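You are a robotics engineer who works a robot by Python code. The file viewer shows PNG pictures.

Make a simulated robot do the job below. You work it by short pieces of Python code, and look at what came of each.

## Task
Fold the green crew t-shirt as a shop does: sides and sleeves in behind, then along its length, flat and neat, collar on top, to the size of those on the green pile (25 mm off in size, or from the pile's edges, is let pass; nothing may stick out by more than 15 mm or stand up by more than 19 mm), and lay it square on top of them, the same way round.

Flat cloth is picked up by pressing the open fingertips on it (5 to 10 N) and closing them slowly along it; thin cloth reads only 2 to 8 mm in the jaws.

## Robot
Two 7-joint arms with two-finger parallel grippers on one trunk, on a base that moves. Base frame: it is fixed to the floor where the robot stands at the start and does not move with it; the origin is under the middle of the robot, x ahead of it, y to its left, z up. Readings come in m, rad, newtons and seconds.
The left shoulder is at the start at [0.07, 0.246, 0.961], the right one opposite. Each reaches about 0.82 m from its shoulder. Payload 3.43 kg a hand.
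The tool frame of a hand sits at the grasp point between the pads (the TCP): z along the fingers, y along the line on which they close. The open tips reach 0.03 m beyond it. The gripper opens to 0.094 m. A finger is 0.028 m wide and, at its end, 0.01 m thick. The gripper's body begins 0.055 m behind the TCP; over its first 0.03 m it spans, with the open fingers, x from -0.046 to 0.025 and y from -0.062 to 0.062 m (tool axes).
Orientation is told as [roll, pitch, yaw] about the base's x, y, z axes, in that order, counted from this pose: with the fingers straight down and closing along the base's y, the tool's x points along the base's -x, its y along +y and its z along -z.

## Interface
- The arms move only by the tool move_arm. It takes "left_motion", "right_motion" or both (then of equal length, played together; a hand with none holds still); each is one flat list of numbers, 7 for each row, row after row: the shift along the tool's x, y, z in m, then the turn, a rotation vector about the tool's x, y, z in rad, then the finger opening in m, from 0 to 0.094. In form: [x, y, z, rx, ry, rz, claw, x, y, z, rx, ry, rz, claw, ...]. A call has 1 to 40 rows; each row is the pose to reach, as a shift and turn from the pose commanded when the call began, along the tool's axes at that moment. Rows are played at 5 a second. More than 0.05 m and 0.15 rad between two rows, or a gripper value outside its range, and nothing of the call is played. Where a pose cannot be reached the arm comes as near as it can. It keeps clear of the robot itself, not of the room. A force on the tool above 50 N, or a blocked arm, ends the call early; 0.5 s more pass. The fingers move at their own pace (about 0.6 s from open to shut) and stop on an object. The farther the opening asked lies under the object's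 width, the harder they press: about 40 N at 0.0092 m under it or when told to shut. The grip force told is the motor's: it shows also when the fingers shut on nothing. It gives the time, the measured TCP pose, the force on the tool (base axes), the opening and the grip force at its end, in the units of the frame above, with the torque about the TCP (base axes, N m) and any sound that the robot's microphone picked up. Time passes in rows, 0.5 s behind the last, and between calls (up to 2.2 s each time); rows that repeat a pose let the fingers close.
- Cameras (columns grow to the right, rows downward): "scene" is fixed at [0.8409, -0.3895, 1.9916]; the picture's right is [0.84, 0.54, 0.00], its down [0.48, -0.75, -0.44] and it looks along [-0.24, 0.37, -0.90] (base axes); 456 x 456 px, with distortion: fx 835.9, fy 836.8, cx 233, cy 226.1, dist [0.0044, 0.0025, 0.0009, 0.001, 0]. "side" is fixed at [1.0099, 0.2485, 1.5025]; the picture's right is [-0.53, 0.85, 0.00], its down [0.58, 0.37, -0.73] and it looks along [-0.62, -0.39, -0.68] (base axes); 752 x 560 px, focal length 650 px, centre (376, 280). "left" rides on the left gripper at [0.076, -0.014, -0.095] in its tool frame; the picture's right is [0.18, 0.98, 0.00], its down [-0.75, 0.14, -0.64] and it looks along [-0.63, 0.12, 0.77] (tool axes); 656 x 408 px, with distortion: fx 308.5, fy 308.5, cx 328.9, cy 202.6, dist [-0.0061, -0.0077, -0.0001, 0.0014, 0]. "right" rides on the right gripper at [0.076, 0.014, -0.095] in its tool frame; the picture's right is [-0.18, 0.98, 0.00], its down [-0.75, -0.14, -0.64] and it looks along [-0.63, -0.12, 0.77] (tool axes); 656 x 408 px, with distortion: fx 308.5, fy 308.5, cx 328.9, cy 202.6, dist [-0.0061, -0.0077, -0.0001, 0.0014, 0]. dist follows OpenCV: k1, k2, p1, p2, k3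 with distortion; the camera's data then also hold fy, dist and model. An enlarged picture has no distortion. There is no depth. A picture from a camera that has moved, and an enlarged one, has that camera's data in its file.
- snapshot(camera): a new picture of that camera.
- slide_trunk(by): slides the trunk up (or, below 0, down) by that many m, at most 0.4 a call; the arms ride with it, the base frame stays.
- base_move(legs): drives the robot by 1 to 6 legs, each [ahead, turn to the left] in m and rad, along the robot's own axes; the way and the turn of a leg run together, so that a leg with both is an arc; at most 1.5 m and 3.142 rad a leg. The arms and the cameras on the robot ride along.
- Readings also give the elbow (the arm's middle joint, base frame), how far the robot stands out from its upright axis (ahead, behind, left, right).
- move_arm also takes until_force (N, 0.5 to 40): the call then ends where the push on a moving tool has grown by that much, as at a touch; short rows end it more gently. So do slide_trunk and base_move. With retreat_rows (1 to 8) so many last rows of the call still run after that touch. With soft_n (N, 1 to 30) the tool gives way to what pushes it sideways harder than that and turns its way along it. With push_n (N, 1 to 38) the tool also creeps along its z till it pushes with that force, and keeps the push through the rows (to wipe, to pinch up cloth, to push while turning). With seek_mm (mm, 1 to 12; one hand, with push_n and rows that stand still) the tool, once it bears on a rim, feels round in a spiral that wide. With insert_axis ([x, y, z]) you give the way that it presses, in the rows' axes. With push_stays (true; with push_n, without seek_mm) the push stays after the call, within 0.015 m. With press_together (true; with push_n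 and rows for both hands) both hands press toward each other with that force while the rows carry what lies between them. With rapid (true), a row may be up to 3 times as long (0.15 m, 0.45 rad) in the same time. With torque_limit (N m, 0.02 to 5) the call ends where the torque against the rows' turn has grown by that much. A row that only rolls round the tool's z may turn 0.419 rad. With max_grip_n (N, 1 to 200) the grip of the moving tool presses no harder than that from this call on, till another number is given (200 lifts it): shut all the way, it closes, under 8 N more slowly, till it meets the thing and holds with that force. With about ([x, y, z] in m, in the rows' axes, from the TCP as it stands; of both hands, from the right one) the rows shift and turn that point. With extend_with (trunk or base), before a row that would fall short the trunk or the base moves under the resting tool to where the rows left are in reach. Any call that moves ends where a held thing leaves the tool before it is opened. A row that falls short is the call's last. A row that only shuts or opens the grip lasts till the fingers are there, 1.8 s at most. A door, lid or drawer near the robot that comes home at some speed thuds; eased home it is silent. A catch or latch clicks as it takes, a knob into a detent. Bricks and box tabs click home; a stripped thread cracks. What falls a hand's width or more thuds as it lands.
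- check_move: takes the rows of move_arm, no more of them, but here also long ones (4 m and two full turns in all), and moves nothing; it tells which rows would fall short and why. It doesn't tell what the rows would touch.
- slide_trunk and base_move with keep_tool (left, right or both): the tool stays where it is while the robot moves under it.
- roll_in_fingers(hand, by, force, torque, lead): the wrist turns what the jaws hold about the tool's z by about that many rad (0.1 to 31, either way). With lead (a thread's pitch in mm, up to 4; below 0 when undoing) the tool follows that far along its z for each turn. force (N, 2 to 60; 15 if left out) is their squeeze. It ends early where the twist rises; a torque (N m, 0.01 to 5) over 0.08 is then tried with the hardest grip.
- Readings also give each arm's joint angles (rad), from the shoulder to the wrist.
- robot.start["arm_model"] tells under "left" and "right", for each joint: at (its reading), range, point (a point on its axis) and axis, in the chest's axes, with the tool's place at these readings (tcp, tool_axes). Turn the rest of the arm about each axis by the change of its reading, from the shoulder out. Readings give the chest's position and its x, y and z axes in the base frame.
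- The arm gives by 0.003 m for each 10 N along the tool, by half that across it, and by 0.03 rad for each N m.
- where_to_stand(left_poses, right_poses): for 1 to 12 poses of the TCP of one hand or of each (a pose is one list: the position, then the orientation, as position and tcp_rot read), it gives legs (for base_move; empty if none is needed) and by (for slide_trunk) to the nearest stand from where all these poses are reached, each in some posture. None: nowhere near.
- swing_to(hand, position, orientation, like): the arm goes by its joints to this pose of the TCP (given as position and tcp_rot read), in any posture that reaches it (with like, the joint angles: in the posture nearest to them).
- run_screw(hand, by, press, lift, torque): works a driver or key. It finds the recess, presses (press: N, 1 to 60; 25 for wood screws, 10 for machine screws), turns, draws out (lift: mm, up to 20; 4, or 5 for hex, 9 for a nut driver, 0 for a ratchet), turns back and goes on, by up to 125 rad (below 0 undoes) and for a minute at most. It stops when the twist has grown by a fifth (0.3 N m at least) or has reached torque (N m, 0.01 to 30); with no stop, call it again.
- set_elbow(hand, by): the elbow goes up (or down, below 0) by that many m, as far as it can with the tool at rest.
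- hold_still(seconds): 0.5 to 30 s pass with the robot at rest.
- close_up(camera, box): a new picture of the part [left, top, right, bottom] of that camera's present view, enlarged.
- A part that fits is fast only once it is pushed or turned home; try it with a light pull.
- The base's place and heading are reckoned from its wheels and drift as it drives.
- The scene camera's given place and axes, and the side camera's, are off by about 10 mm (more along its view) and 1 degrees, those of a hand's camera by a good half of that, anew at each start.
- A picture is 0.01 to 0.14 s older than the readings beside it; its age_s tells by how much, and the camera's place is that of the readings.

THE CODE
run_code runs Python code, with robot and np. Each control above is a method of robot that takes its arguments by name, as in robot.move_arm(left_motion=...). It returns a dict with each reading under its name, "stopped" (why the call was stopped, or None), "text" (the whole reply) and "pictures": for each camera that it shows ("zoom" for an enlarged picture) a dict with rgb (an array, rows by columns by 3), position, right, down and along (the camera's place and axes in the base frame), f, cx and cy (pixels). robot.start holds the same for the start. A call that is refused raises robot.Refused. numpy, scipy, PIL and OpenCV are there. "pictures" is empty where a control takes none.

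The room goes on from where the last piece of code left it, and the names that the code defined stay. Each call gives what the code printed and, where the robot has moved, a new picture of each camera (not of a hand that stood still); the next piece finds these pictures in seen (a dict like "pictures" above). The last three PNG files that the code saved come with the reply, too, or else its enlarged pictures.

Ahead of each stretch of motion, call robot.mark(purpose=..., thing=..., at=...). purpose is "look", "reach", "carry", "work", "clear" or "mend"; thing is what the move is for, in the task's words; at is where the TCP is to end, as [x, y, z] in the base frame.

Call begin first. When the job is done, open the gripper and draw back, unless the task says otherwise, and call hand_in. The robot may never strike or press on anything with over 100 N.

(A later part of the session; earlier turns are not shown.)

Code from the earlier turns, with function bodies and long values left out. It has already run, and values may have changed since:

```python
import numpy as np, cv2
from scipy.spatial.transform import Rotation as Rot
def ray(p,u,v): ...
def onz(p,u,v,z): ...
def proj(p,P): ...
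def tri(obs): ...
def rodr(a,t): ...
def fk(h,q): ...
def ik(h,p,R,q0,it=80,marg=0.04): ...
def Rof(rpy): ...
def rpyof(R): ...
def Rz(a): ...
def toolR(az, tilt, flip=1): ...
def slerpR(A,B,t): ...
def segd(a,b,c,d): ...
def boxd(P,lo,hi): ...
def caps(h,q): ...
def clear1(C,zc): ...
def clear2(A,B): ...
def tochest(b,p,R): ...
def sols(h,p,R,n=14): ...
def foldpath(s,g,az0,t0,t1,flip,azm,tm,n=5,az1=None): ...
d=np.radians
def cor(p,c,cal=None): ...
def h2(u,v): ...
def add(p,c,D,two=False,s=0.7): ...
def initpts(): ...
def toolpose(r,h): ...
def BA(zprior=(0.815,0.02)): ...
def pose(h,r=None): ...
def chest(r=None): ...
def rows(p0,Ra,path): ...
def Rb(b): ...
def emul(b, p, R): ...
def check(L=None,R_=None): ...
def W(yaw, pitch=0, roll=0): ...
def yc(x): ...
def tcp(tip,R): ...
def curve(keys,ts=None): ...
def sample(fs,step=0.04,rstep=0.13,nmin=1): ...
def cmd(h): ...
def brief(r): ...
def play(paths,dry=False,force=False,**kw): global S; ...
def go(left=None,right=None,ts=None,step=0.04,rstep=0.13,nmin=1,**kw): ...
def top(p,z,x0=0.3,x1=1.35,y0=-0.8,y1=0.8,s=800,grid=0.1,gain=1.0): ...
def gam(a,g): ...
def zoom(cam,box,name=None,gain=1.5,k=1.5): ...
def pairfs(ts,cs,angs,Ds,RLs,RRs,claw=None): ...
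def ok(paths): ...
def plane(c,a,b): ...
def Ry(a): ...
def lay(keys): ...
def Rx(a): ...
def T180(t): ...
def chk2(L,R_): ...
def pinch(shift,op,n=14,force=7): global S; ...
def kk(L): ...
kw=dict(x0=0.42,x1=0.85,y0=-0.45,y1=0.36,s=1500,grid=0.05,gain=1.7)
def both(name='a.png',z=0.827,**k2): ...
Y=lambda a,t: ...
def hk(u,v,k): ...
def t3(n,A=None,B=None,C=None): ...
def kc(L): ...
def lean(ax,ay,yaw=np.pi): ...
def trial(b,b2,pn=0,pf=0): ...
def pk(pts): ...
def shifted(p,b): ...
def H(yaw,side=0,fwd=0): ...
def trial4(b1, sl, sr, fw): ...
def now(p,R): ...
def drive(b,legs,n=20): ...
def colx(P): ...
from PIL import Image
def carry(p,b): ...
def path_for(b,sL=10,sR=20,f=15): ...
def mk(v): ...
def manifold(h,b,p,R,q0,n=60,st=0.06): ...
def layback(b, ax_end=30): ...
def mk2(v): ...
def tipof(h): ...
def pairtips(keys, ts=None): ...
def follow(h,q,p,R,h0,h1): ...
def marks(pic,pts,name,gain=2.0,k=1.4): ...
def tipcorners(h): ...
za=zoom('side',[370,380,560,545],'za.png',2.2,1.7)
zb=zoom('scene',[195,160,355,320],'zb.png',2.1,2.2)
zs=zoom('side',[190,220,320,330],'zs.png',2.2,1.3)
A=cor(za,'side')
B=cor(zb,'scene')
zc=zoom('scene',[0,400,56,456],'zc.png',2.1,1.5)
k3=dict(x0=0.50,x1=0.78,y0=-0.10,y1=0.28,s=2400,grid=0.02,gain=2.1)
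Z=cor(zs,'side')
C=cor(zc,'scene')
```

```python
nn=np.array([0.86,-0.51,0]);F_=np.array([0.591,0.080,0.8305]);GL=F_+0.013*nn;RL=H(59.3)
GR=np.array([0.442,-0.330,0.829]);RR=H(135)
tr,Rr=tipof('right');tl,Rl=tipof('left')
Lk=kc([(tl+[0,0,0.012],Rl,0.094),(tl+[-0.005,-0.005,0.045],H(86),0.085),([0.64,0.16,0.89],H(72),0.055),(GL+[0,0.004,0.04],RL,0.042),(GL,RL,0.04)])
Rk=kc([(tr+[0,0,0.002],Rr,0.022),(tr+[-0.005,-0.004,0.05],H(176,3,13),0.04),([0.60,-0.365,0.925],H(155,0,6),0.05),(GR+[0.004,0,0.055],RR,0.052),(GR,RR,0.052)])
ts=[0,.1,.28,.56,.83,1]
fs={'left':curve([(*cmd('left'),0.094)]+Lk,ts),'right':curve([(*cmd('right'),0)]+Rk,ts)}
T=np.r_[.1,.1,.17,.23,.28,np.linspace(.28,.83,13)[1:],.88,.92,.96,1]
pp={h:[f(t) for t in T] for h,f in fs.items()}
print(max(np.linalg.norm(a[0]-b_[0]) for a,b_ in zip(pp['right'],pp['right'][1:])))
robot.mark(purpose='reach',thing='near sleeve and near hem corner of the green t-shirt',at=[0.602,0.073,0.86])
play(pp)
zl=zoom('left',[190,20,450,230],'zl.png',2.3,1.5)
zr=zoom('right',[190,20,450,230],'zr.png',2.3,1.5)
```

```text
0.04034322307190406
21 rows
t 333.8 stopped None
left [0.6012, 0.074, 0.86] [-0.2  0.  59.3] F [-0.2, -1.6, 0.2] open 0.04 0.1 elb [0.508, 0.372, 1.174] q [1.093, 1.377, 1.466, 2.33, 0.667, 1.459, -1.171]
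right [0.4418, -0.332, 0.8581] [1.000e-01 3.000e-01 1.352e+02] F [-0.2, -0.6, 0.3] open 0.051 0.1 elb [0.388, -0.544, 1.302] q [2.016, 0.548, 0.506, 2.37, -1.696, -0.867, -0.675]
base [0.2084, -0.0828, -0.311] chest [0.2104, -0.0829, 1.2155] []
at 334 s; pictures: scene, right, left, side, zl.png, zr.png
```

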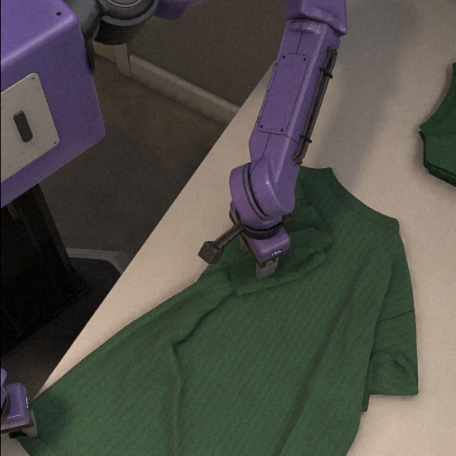

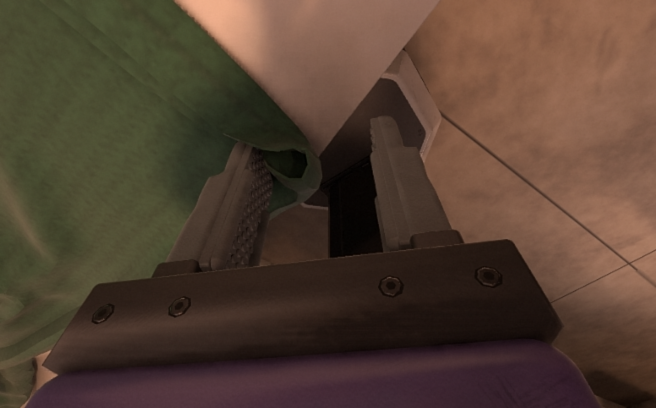

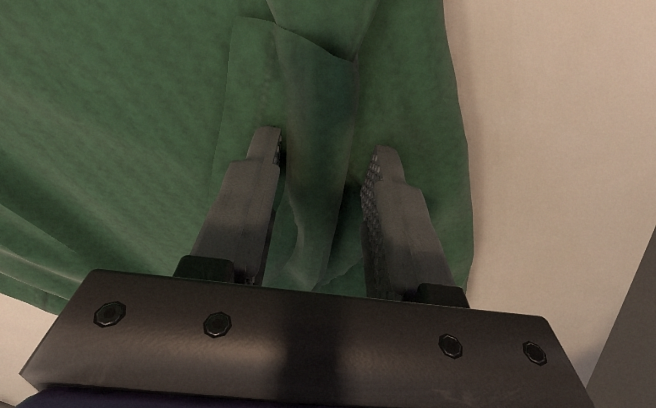

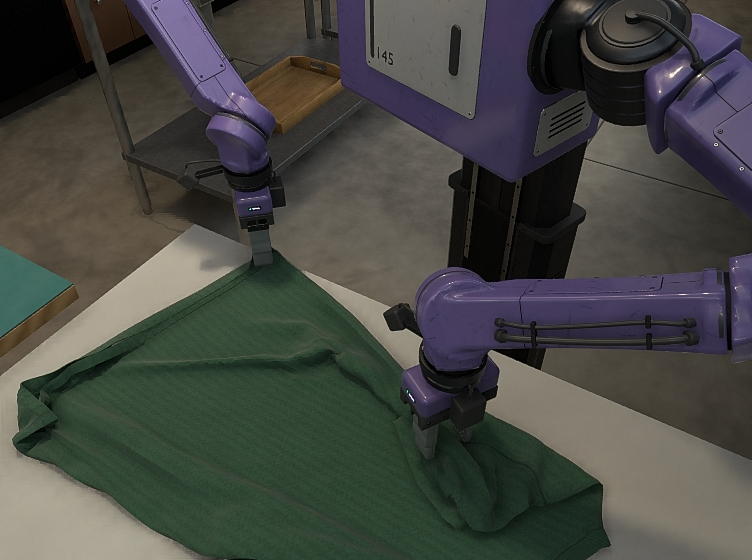

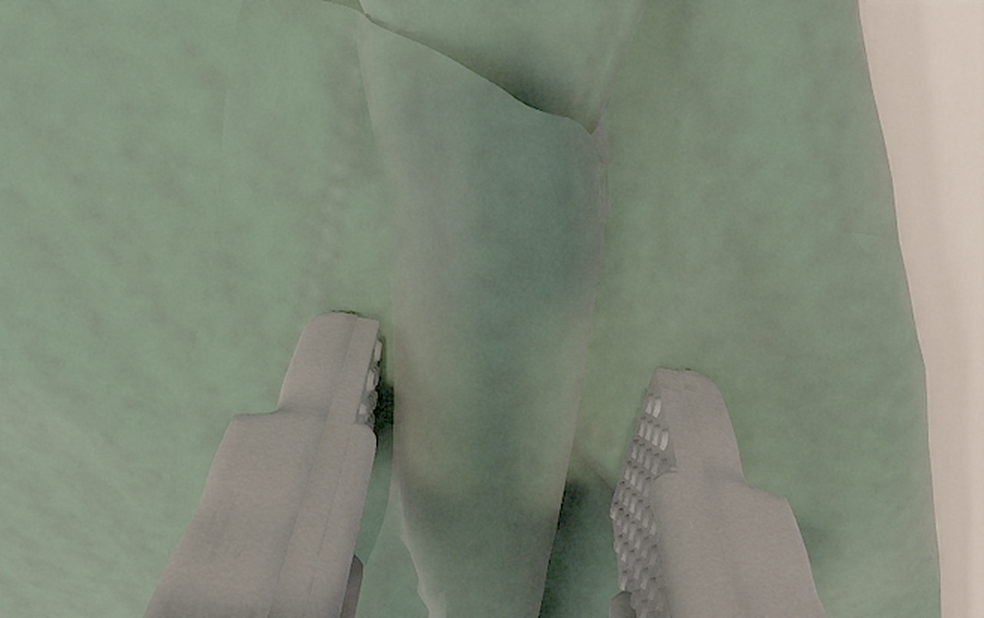

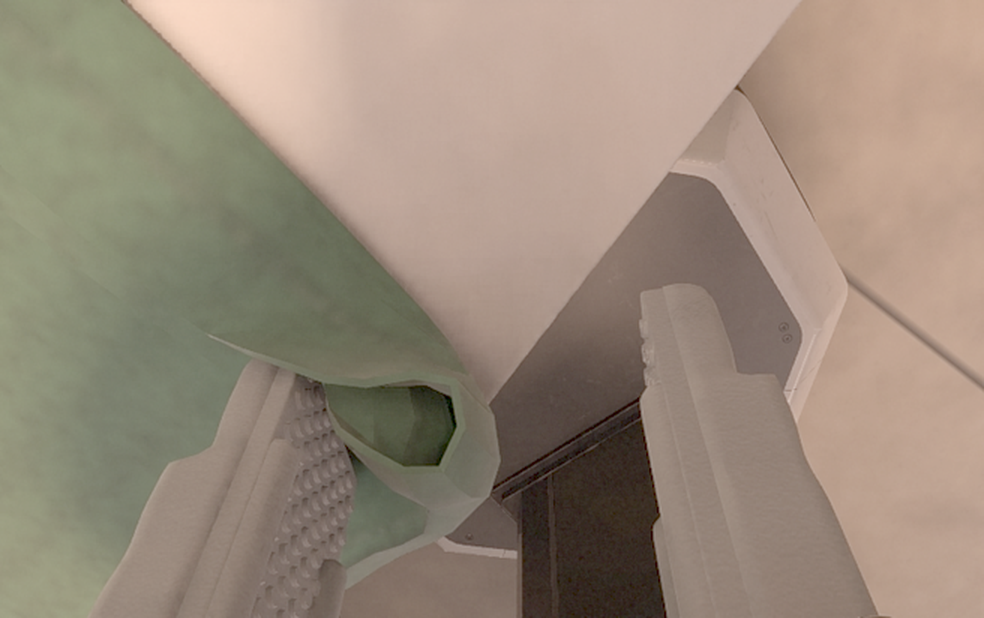

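```python
sR=np.array([0.707,0.707,0])*0.014;pp={'left':[],'right':[]}
for i,f in enumerate([.2,.4,.6,.8,1,1,1]):
    g=min(1,f+.2)
    pp['left'].append((tcp(GL+[0,0,0.002*g+0.0002*i]+0.002*nn*g,RL),RL,0.04*(1-f)))
    pp['right'].append((tcp(GR+sR*g+[0,0,0.0002*i],RR),RR,0.052*(1-f)))
for a,b_ in [((0.001,0,0.012),(0,-0.003,0.012)),((0.004,-0.002,0.03),(0.002,-0.014,0.03)),((0.012,-0.006,0.05),(0.01,-0.03,0.05)),((0.022,-0.012,0.062),(0.022,-0.044,0.066))]:
    pp['left'].append((tcp(GL+a,RL),RL,0));pp['right'].append((tcp(GR+sR+b_,RR),RR,0))
robot.mark(purpose='work',thing='near side and sleeve of the green t-shirt: fold in behind',at=[0.624,0.061,0.922])
play(pp)
zl=zoom('left',[130,0,530,260],'zl.png',2.3,1.5)
za=zoom('side',[300,340,620,560],'za.png',2.2,1.6)
```

```text
11 rows
t 337.8 stopped None
left [0.6231, 0.0615, 0.9221] [-0.3  0.2 59.4] F [-1.8, -2.2, -0.7] open 0.0043 34.1 elb [0.514, 0.371, 1.188] q [1.243, 1.379, 1.543, 2.354, 0.785, 1.63, -1.276]
right [0.4738, -0.3646, 0.9246] [0.000e+00 1.000e-01 1.352e+02] F [0.4, 1.9, -0.9] open 0.0032 39.4 elb [0.332, -0.565, 1.344] q [2.267, 0.698, 0.497, 2.375, -1.325, -0.955, -1.026]
base [0.2084, -0.0828, -0.311] chest [0.2104, -0.0827, 1.2155] []
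at 338 s; pictures: scene, right, left, side, zl.png, za.png
```

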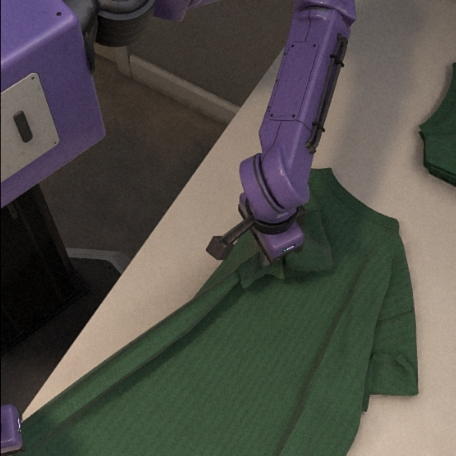

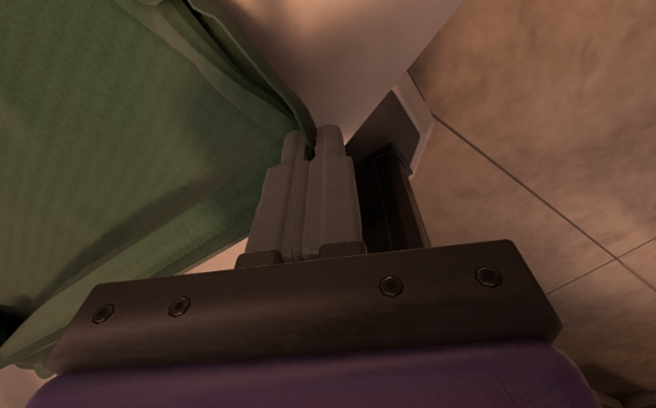

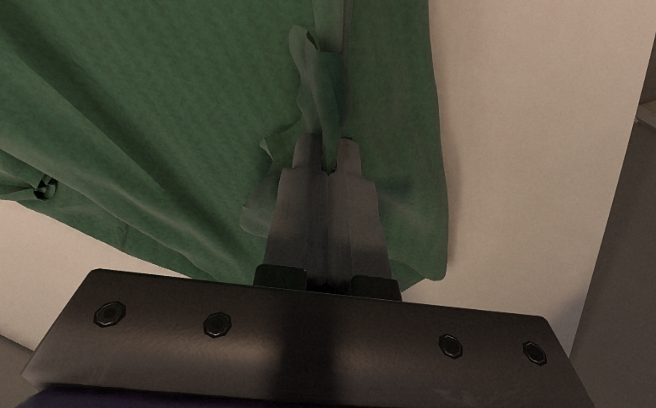

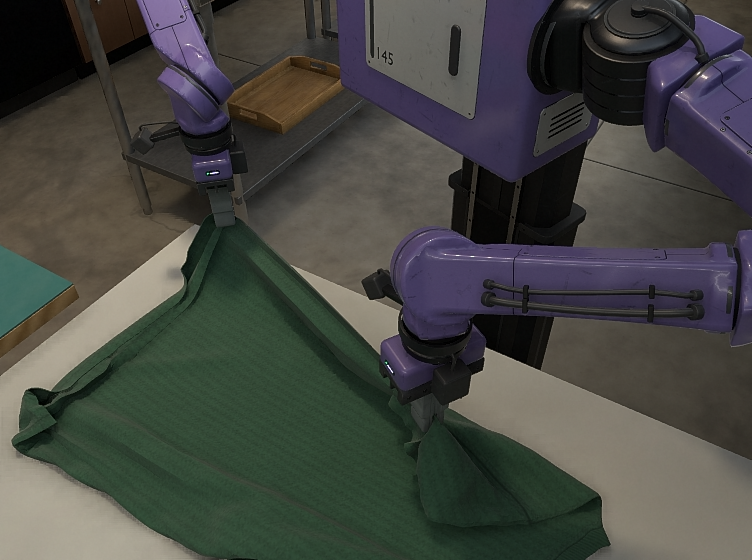

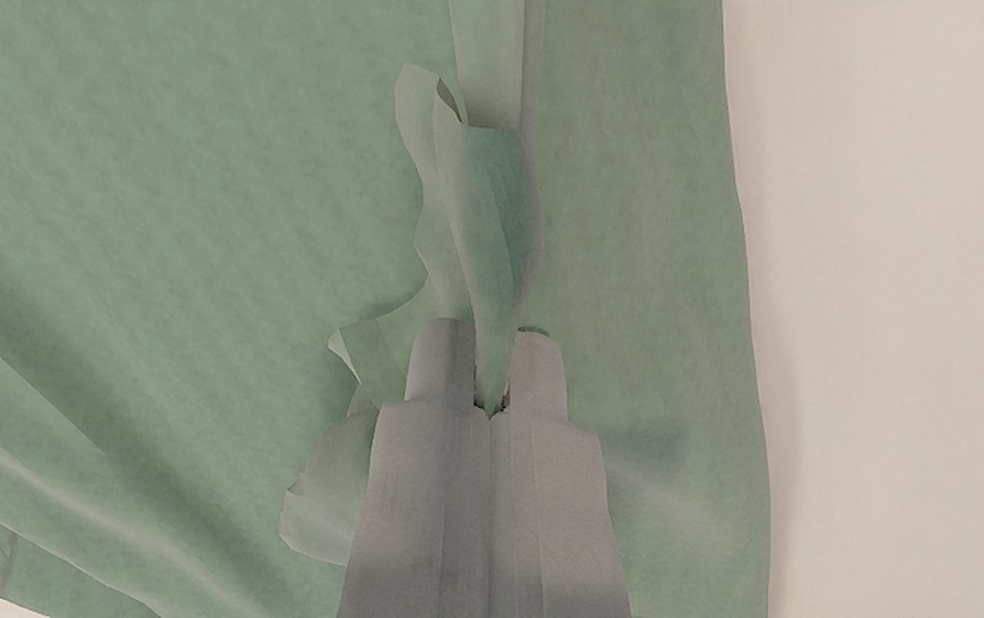

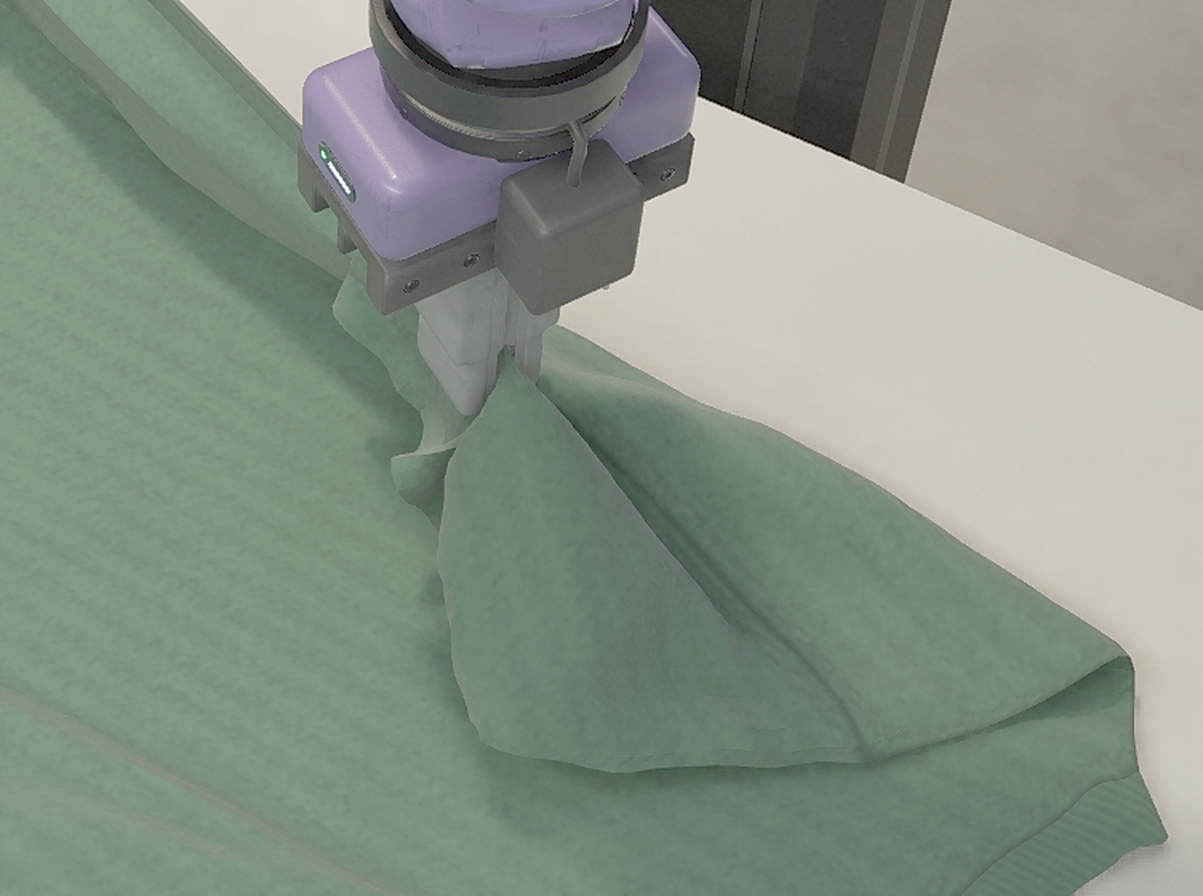

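```python
def tilt(R,v,a):
    # lean the fingers toward the level direction v by a degrees
    v=np.array(v,float);v/=np.linalg.norm(v);return Rot.from_rotvec(d(a)*np.cross([0,0,-1.],v)).as_matrix()@R
RL2=tilt(RL,-nn,22);RR2=tilt(RR,[-1,0.6,0],25)
Lk=kk([([0.645,0.052,0.895],tilt(RL,-nn,8)),([0.668,0.042,0.875],tilt(RL,-nn,16)),([0.682,0.036,0.842],RL2)])
Rk=kk([([0.535,-0.372,0.912],tilt(RR,[-1,0.6,0],9)),([0.595,-0.38,0.885],tilt(RR,[-1,0.6,0],18)),([0.622,-0.383,0.838],RR2)])
go(left=Lk,right=Rk,step=0.022)
both('a.png',0.83,x0=0.40,x1=1.0,y0=-0.5,y1=0.34,s=1250)
```

```text
11 rows
t 340.8 stopped None
left [0.6904, 0.0306, 0.8692] [21.7 -0.1 59.2] F [-1.2, -1.5, 0.8] open 0.0043 34.2 elb [0.597, 0.274, 1.151] q [1.253, 0.916, 1.489, 1.719, 0.909, 1.932, -1.607]
right [0.6327, -0.3905, 0.8649] [  6.4 -24.  133.9] F [-2.4, 1.6, 1.1] open 0.0029 39.9 elb [0.437, -0.51, 1.228] q [1.691, 0.391, 0.798, 1.265, -0.4, -1.452, -1.731]
base [0.2084, -0.0828, -0.311] chest [0.2102, -0.0829, 1.2157] []
at 341 s; pictures: scene, right, left, side, a.png
```

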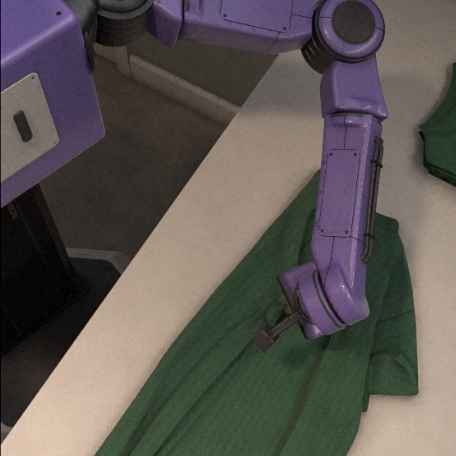

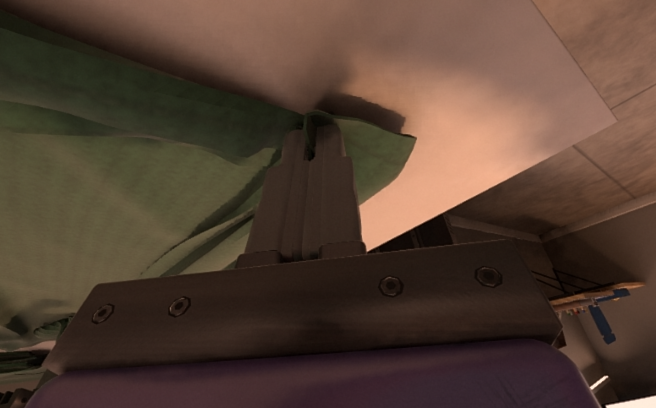

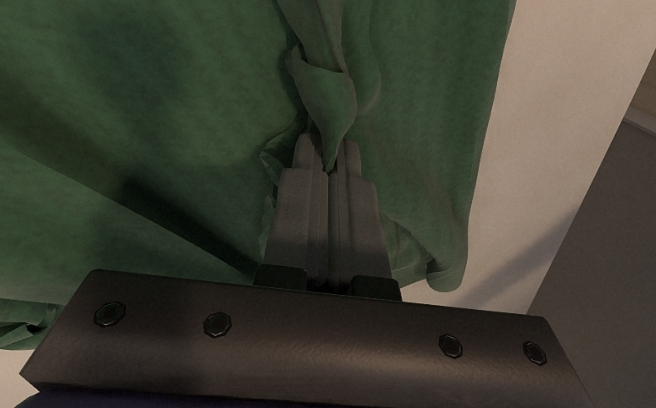

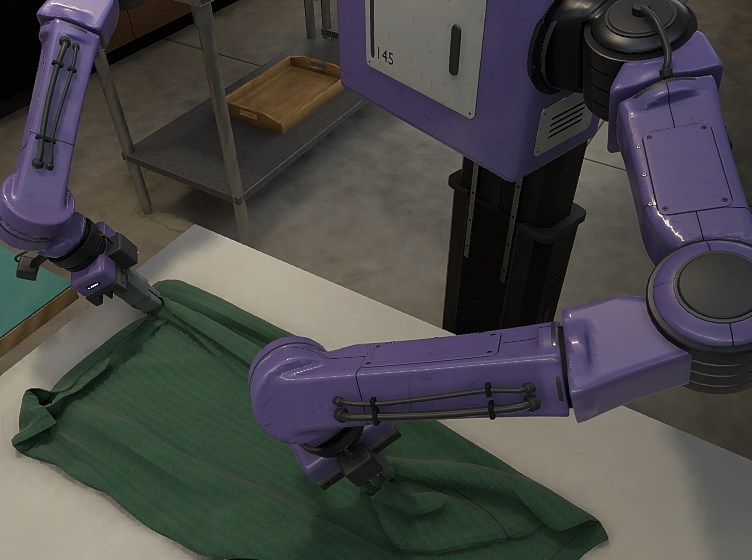

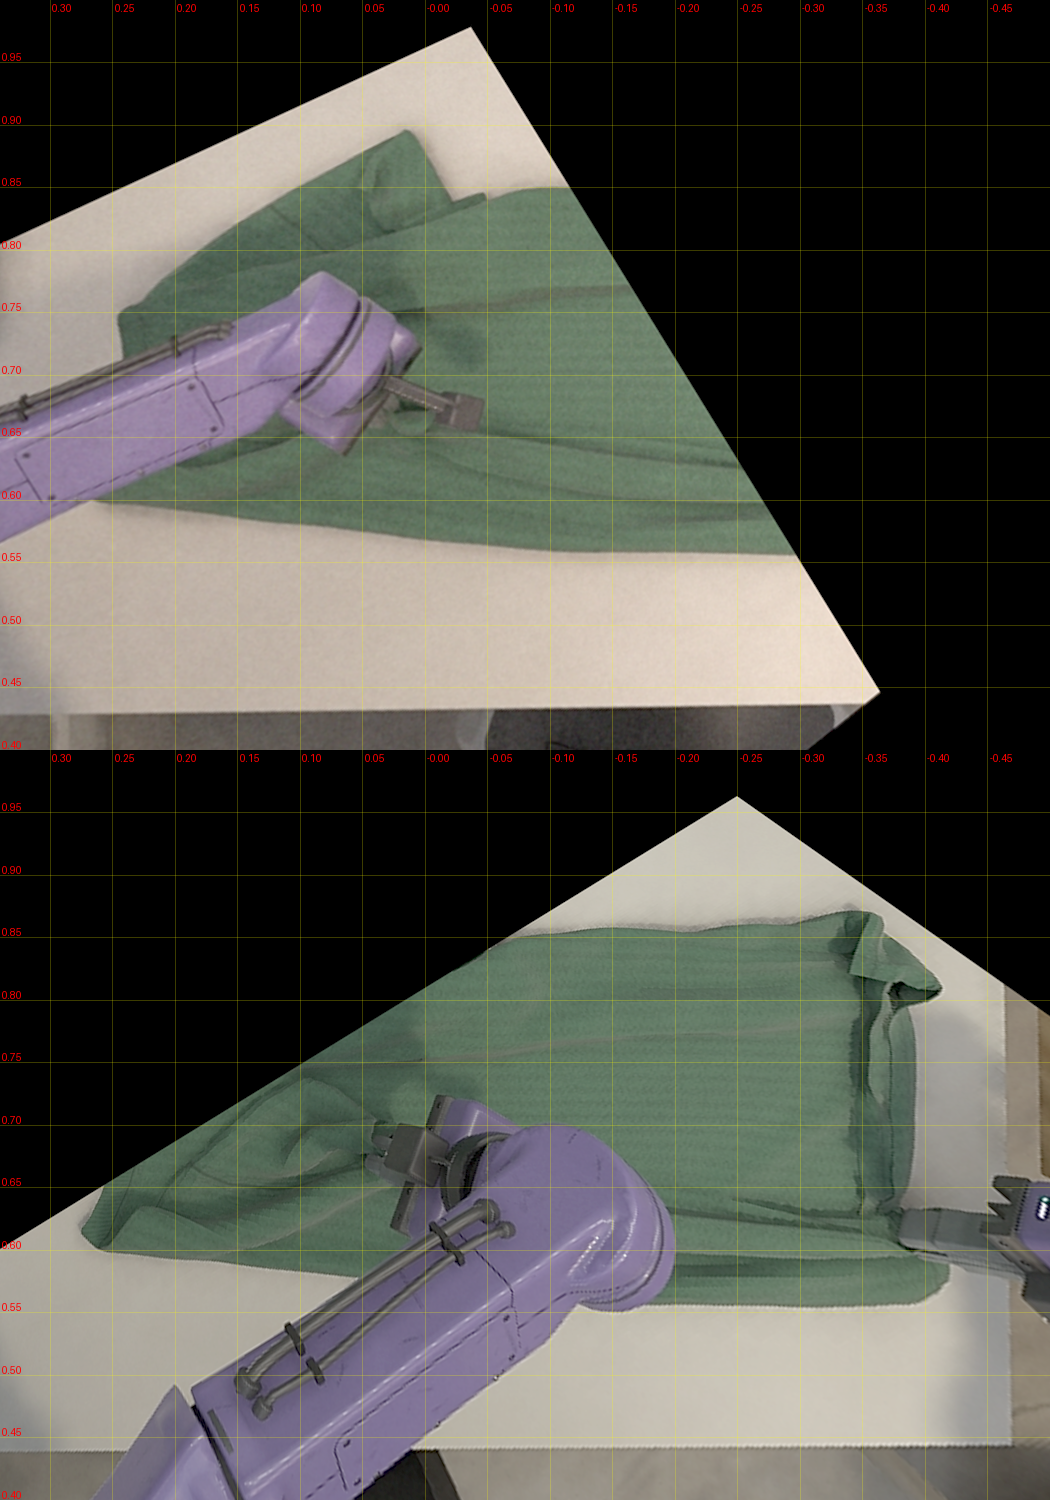

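```python
import inspect, time
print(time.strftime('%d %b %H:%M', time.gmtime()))
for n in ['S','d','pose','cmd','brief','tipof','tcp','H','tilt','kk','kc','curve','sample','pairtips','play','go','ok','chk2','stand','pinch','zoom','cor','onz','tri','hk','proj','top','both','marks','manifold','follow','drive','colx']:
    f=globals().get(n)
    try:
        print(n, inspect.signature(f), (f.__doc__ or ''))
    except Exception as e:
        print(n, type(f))
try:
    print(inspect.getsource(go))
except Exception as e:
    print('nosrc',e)
both('t0',0.826,x0=0.44,x1=1.0,y0=-0.5,y1=0.36)
```

```text
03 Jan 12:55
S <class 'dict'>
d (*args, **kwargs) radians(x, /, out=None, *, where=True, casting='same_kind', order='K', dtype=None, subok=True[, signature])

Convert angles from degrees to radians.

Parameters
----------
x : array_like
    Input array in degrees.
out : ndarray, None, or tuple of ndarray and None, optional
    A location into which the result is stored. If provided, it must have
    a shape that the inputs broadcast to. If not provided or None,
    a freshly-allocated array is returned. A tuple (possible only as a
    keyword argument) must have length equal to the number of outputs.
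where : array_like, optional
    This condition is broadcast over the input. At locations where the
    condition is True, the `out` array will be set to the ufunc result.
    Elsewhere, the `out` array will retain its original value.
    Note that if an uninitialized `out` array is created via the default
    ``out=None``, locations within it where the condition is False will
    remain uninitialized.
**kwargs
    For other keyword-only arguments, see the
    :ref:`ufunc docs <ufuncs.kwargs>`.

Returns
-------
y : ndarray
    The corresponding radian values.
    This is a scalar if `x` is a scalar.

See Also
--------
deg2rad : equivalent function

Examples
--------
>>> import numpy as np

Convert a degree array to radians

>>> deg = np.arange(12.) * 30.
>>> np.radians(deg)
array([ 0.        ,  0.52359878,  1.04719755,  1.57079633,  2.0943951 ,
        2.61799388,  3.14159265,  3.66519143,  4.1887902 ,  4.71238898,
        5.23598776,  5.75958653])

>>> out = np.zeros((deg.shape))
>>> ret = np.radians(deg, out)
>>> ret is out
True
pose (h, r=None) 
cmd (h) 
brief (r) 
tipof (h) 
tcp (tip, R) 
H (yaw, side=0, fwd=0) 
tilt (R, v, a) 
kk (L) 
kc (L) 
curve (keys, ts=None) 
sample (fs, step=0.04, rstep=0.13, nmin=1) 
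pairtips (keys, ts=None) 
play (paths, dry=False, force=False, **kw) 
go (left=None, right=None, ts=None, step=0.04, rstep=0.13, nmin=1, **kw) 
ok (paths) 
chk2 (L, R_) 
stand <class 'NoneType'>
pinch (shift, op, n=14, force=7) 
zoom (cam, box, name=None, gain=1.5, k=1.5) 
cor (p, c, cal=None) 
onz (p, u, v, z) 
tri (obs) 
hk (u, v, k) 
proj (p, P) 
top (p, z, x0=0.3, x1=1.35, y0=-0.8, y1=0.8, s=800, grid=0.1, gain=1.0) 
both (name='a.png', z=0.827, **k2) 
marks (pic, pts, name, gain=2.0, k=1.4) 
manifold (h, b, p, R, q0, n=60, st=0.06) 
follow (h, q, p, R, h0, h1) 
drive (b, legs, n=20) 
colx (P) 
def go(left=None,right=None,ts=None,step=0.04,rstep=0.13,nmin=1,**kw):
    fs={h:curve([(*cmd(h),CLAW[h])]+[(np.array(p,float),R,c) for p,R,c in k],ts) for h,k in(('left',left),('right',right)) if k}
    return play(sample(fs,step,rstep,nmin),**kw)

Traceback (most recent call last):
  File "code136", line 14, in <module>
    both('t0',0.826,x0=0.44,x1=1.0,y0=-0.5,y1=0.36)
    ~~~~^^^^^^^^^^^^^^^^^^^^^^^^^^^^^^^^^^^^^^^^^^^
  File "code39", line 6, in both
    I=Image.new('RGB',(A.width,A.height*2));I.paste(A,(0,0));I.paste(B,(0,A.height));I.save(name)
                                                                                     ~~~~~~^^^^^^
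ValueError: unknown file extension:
at 341 s; pictures: none, as the robot has not moved
```

```python
both('t0.png',0.826,x0=0.44,x1=1.0,y0=-0.5,y1=0.36)
```

```text
at 341 s; pictures: t0.png
```

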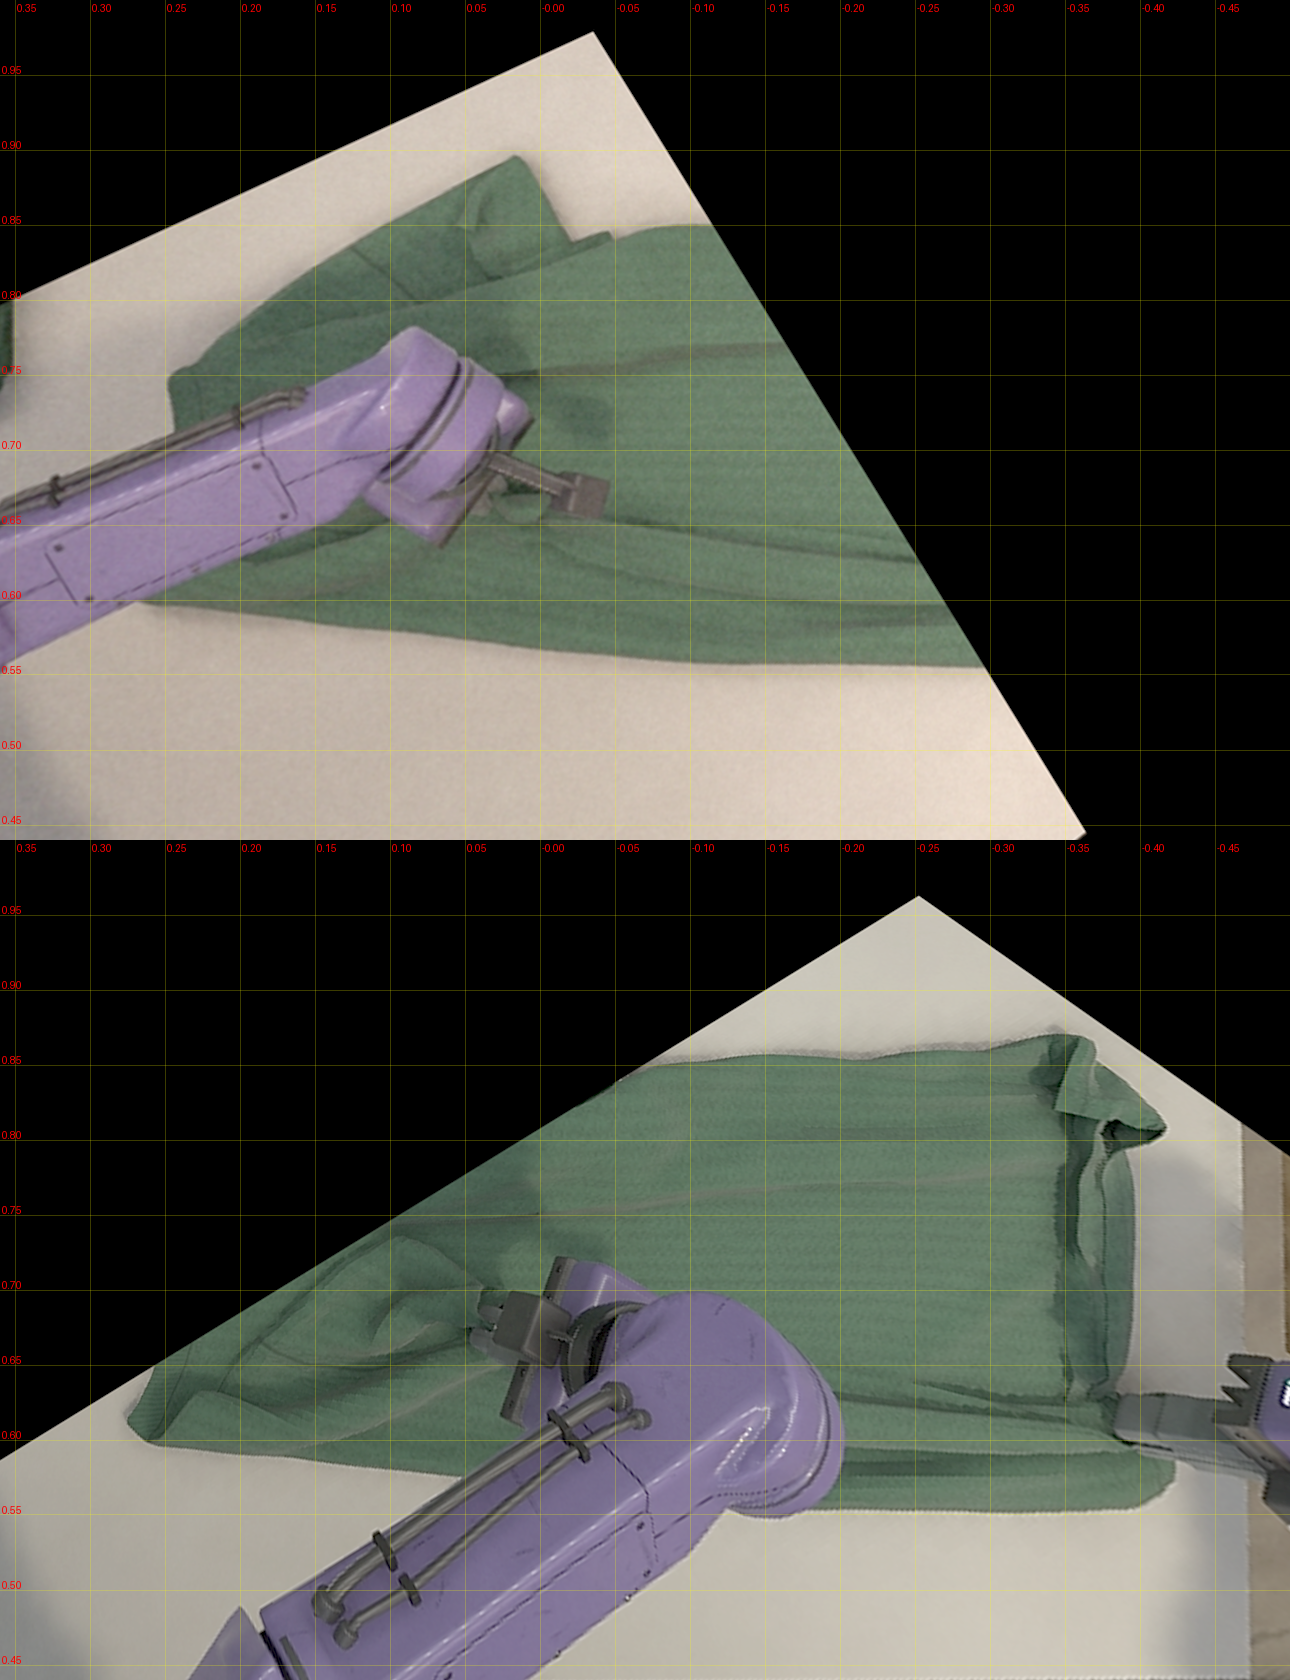

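```python
pl=robot.snapshot(camera='left')['pictures']['left'];pr=robot.snapshot(camera='right')['pictures']['right']
A=Image.fromarray(gam(pl['rgb'],1.6)).resize((984,612),Image.LANCZOS);B=Image.fromarray(gam(pr['rgb'],1.6)).resize((984,612),Image.LANCZOS)
I=Image.new('RGB',(984,1224));I.paste(A,(0,0));I.paste(B,(0,612));I.save('h.png')
ps=robot.snapshot(camera='side')['pictures']['side']
Image.fromarray(gam(ps['rgb'],1.5)).resize((1128,840),Image.LANCZOS).save('s.png')
print(tipof('left'),tipof('right'))
print(kw)
```

```text
(array([0.682, 0.036, 0.842]), array([[-5.10508951e-01, -7.97221000e-01, -3.22210005e-01],
       [-8.59872415e-01,  4.73401118e-01,  1.91078026e-01],
       [ 2.03161235e-04,  3.74606538e-01, -9.27183855e-01]])) (array([ 0.622, -0.383,  0.838]), array([[ 0.62916514, -0.68762137, -0.36239217],
       [-0.66034179, -0.71879803,  0.2174353 ],
       [-0.40999994,  0.10249998, -0.90630779]]))
{'x0': 0.42, 'x1': 0.85, 'y0': -0.45, 'y1': 0.36, 's': 1500, 'grid': 0.05, 'gain': 1.7}
at 341 s; pictures: h.png, s.png
```

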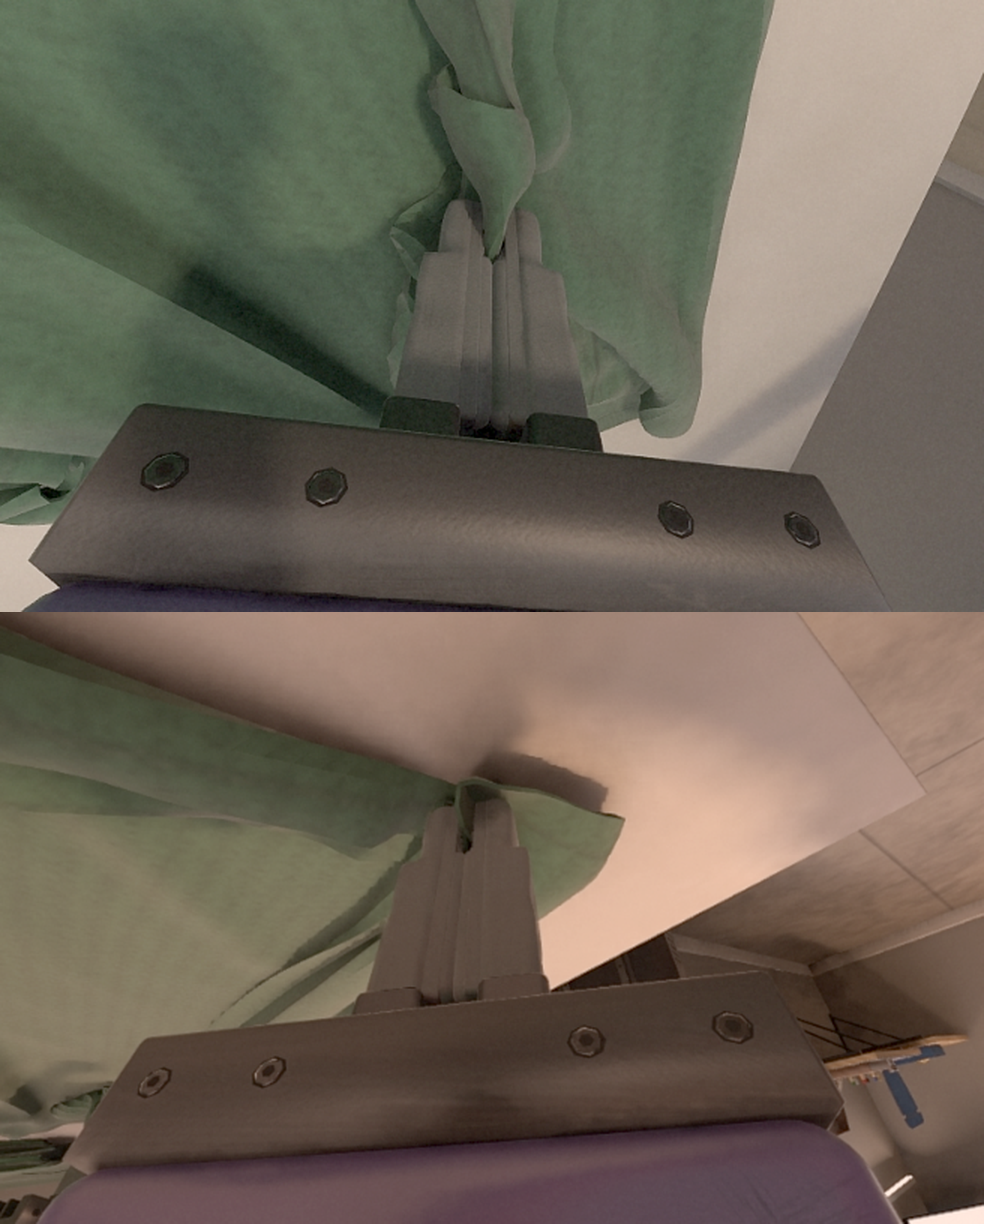

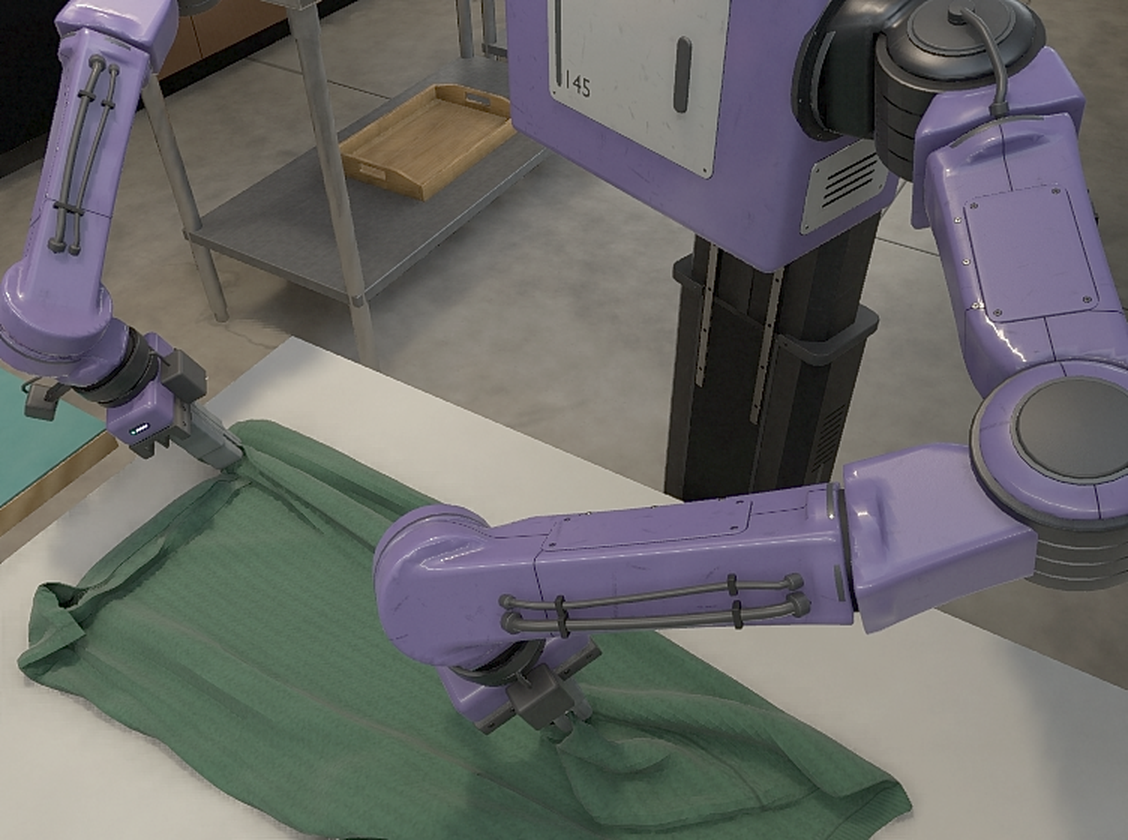

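```python
z1=zoom('side',[350,420,630,560],'z1.png',gain=1.8,k=1.7)
z2=zoom('side',[0,260,240,480],'z2.png',gain=1.8,k=1.5)
```

```text
at 341 s; pictures: z1.png, z2.png
```

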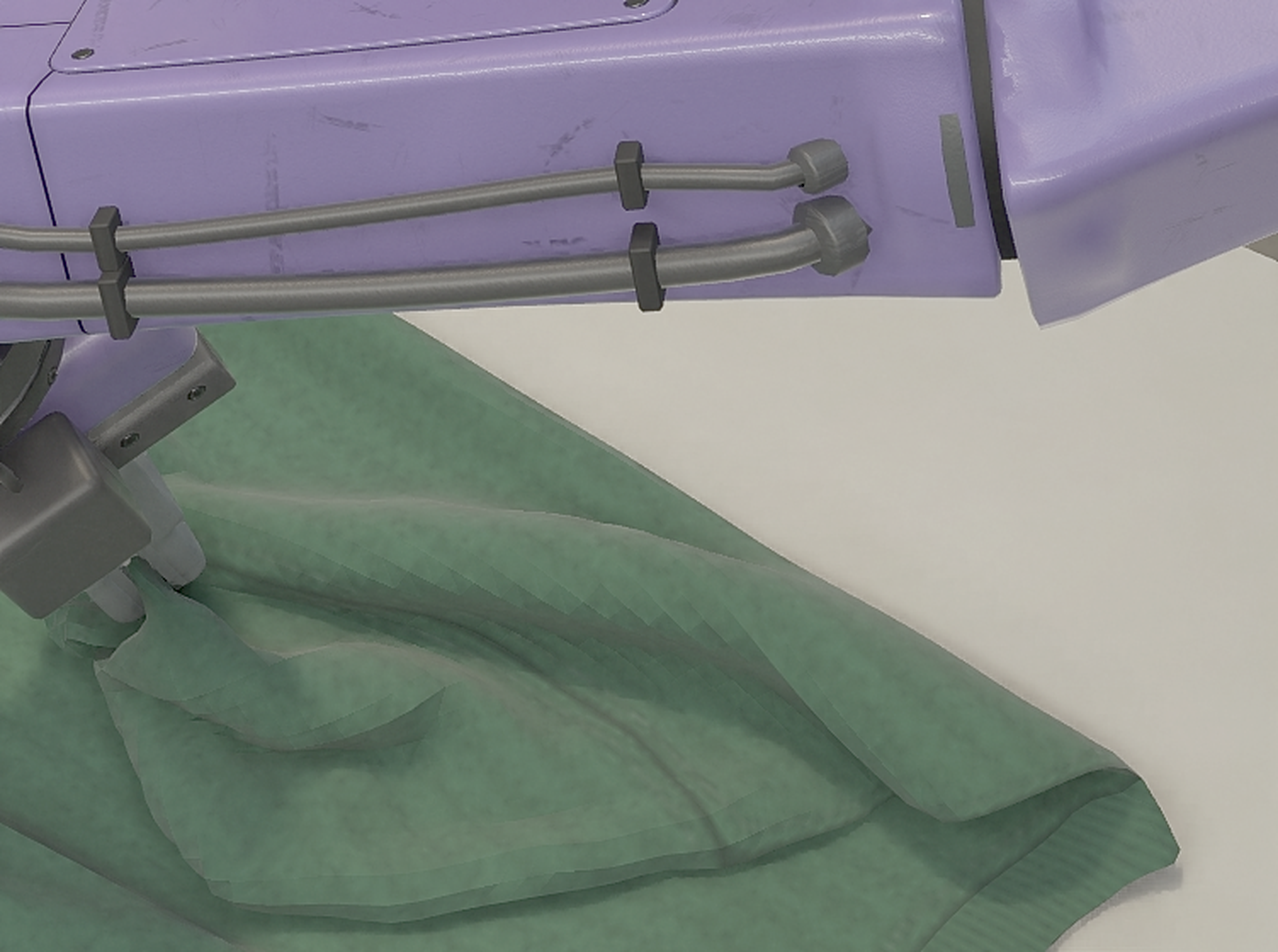

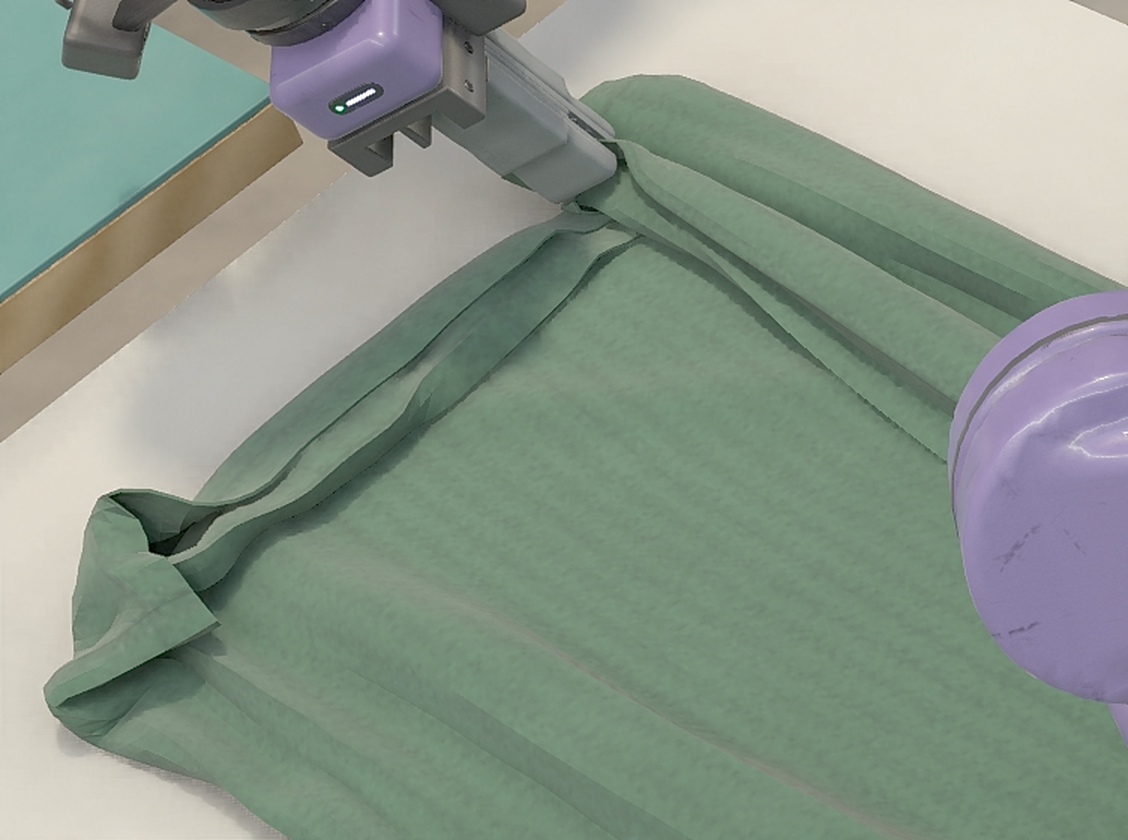

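```python
robot.mark(purpose='mend',thing='near side fold of the green t-shirt',at=[float(v) for v in tcp((0.618,-0.388,0.832),RR2)])
L=[((0.668,0.044,0.862),RL2),((0.658,0.048,0.868),RL2),((0.660,0.049,0.858),RL2),((0.662,0.05,0.837),RL2)]
R_=[((0.588,-0.386,0.877),RR2),((0.543,-0.388,0.886),RR2),((0.588,-0.389,0.876),RR2),((0.618,-0.389,0.833),RR2)]
go(left=kk(L),right=kk(R_),step=0.022)
both('t0.png',0.826,x0=0.44,x1=1.0,y0=-0.5,y1=0.36)
```

```text
11 rows
t 343.7 stopped None
left [0.6709, 0.0437, 0.8651] [22.1  0.1 59.2] F [-0.4, -2.0, 1.3] open 0.0043 35.2 elb [0.588, 0.289, 1.153] q [1.243, 0.977, 1.468, 1.799, 0.915, 1.904, -1.571]
right [0.6287, -0.397, 0.86] [  6.7 -24.  133.7] F [-2.6, 2.5, 2.4] open 0.0029 40.4 elb [0.434, -0.513, 1.226] q [1.684, 0.403, 0.789, 1.269, -0.408, -1.445, -1.742]
base [0.2084, -0.0828, -0.311] chest [0.2101, -0.0828, 1.2158] []
at 344 s; pictures: scene, right, left, side, t0.png
```

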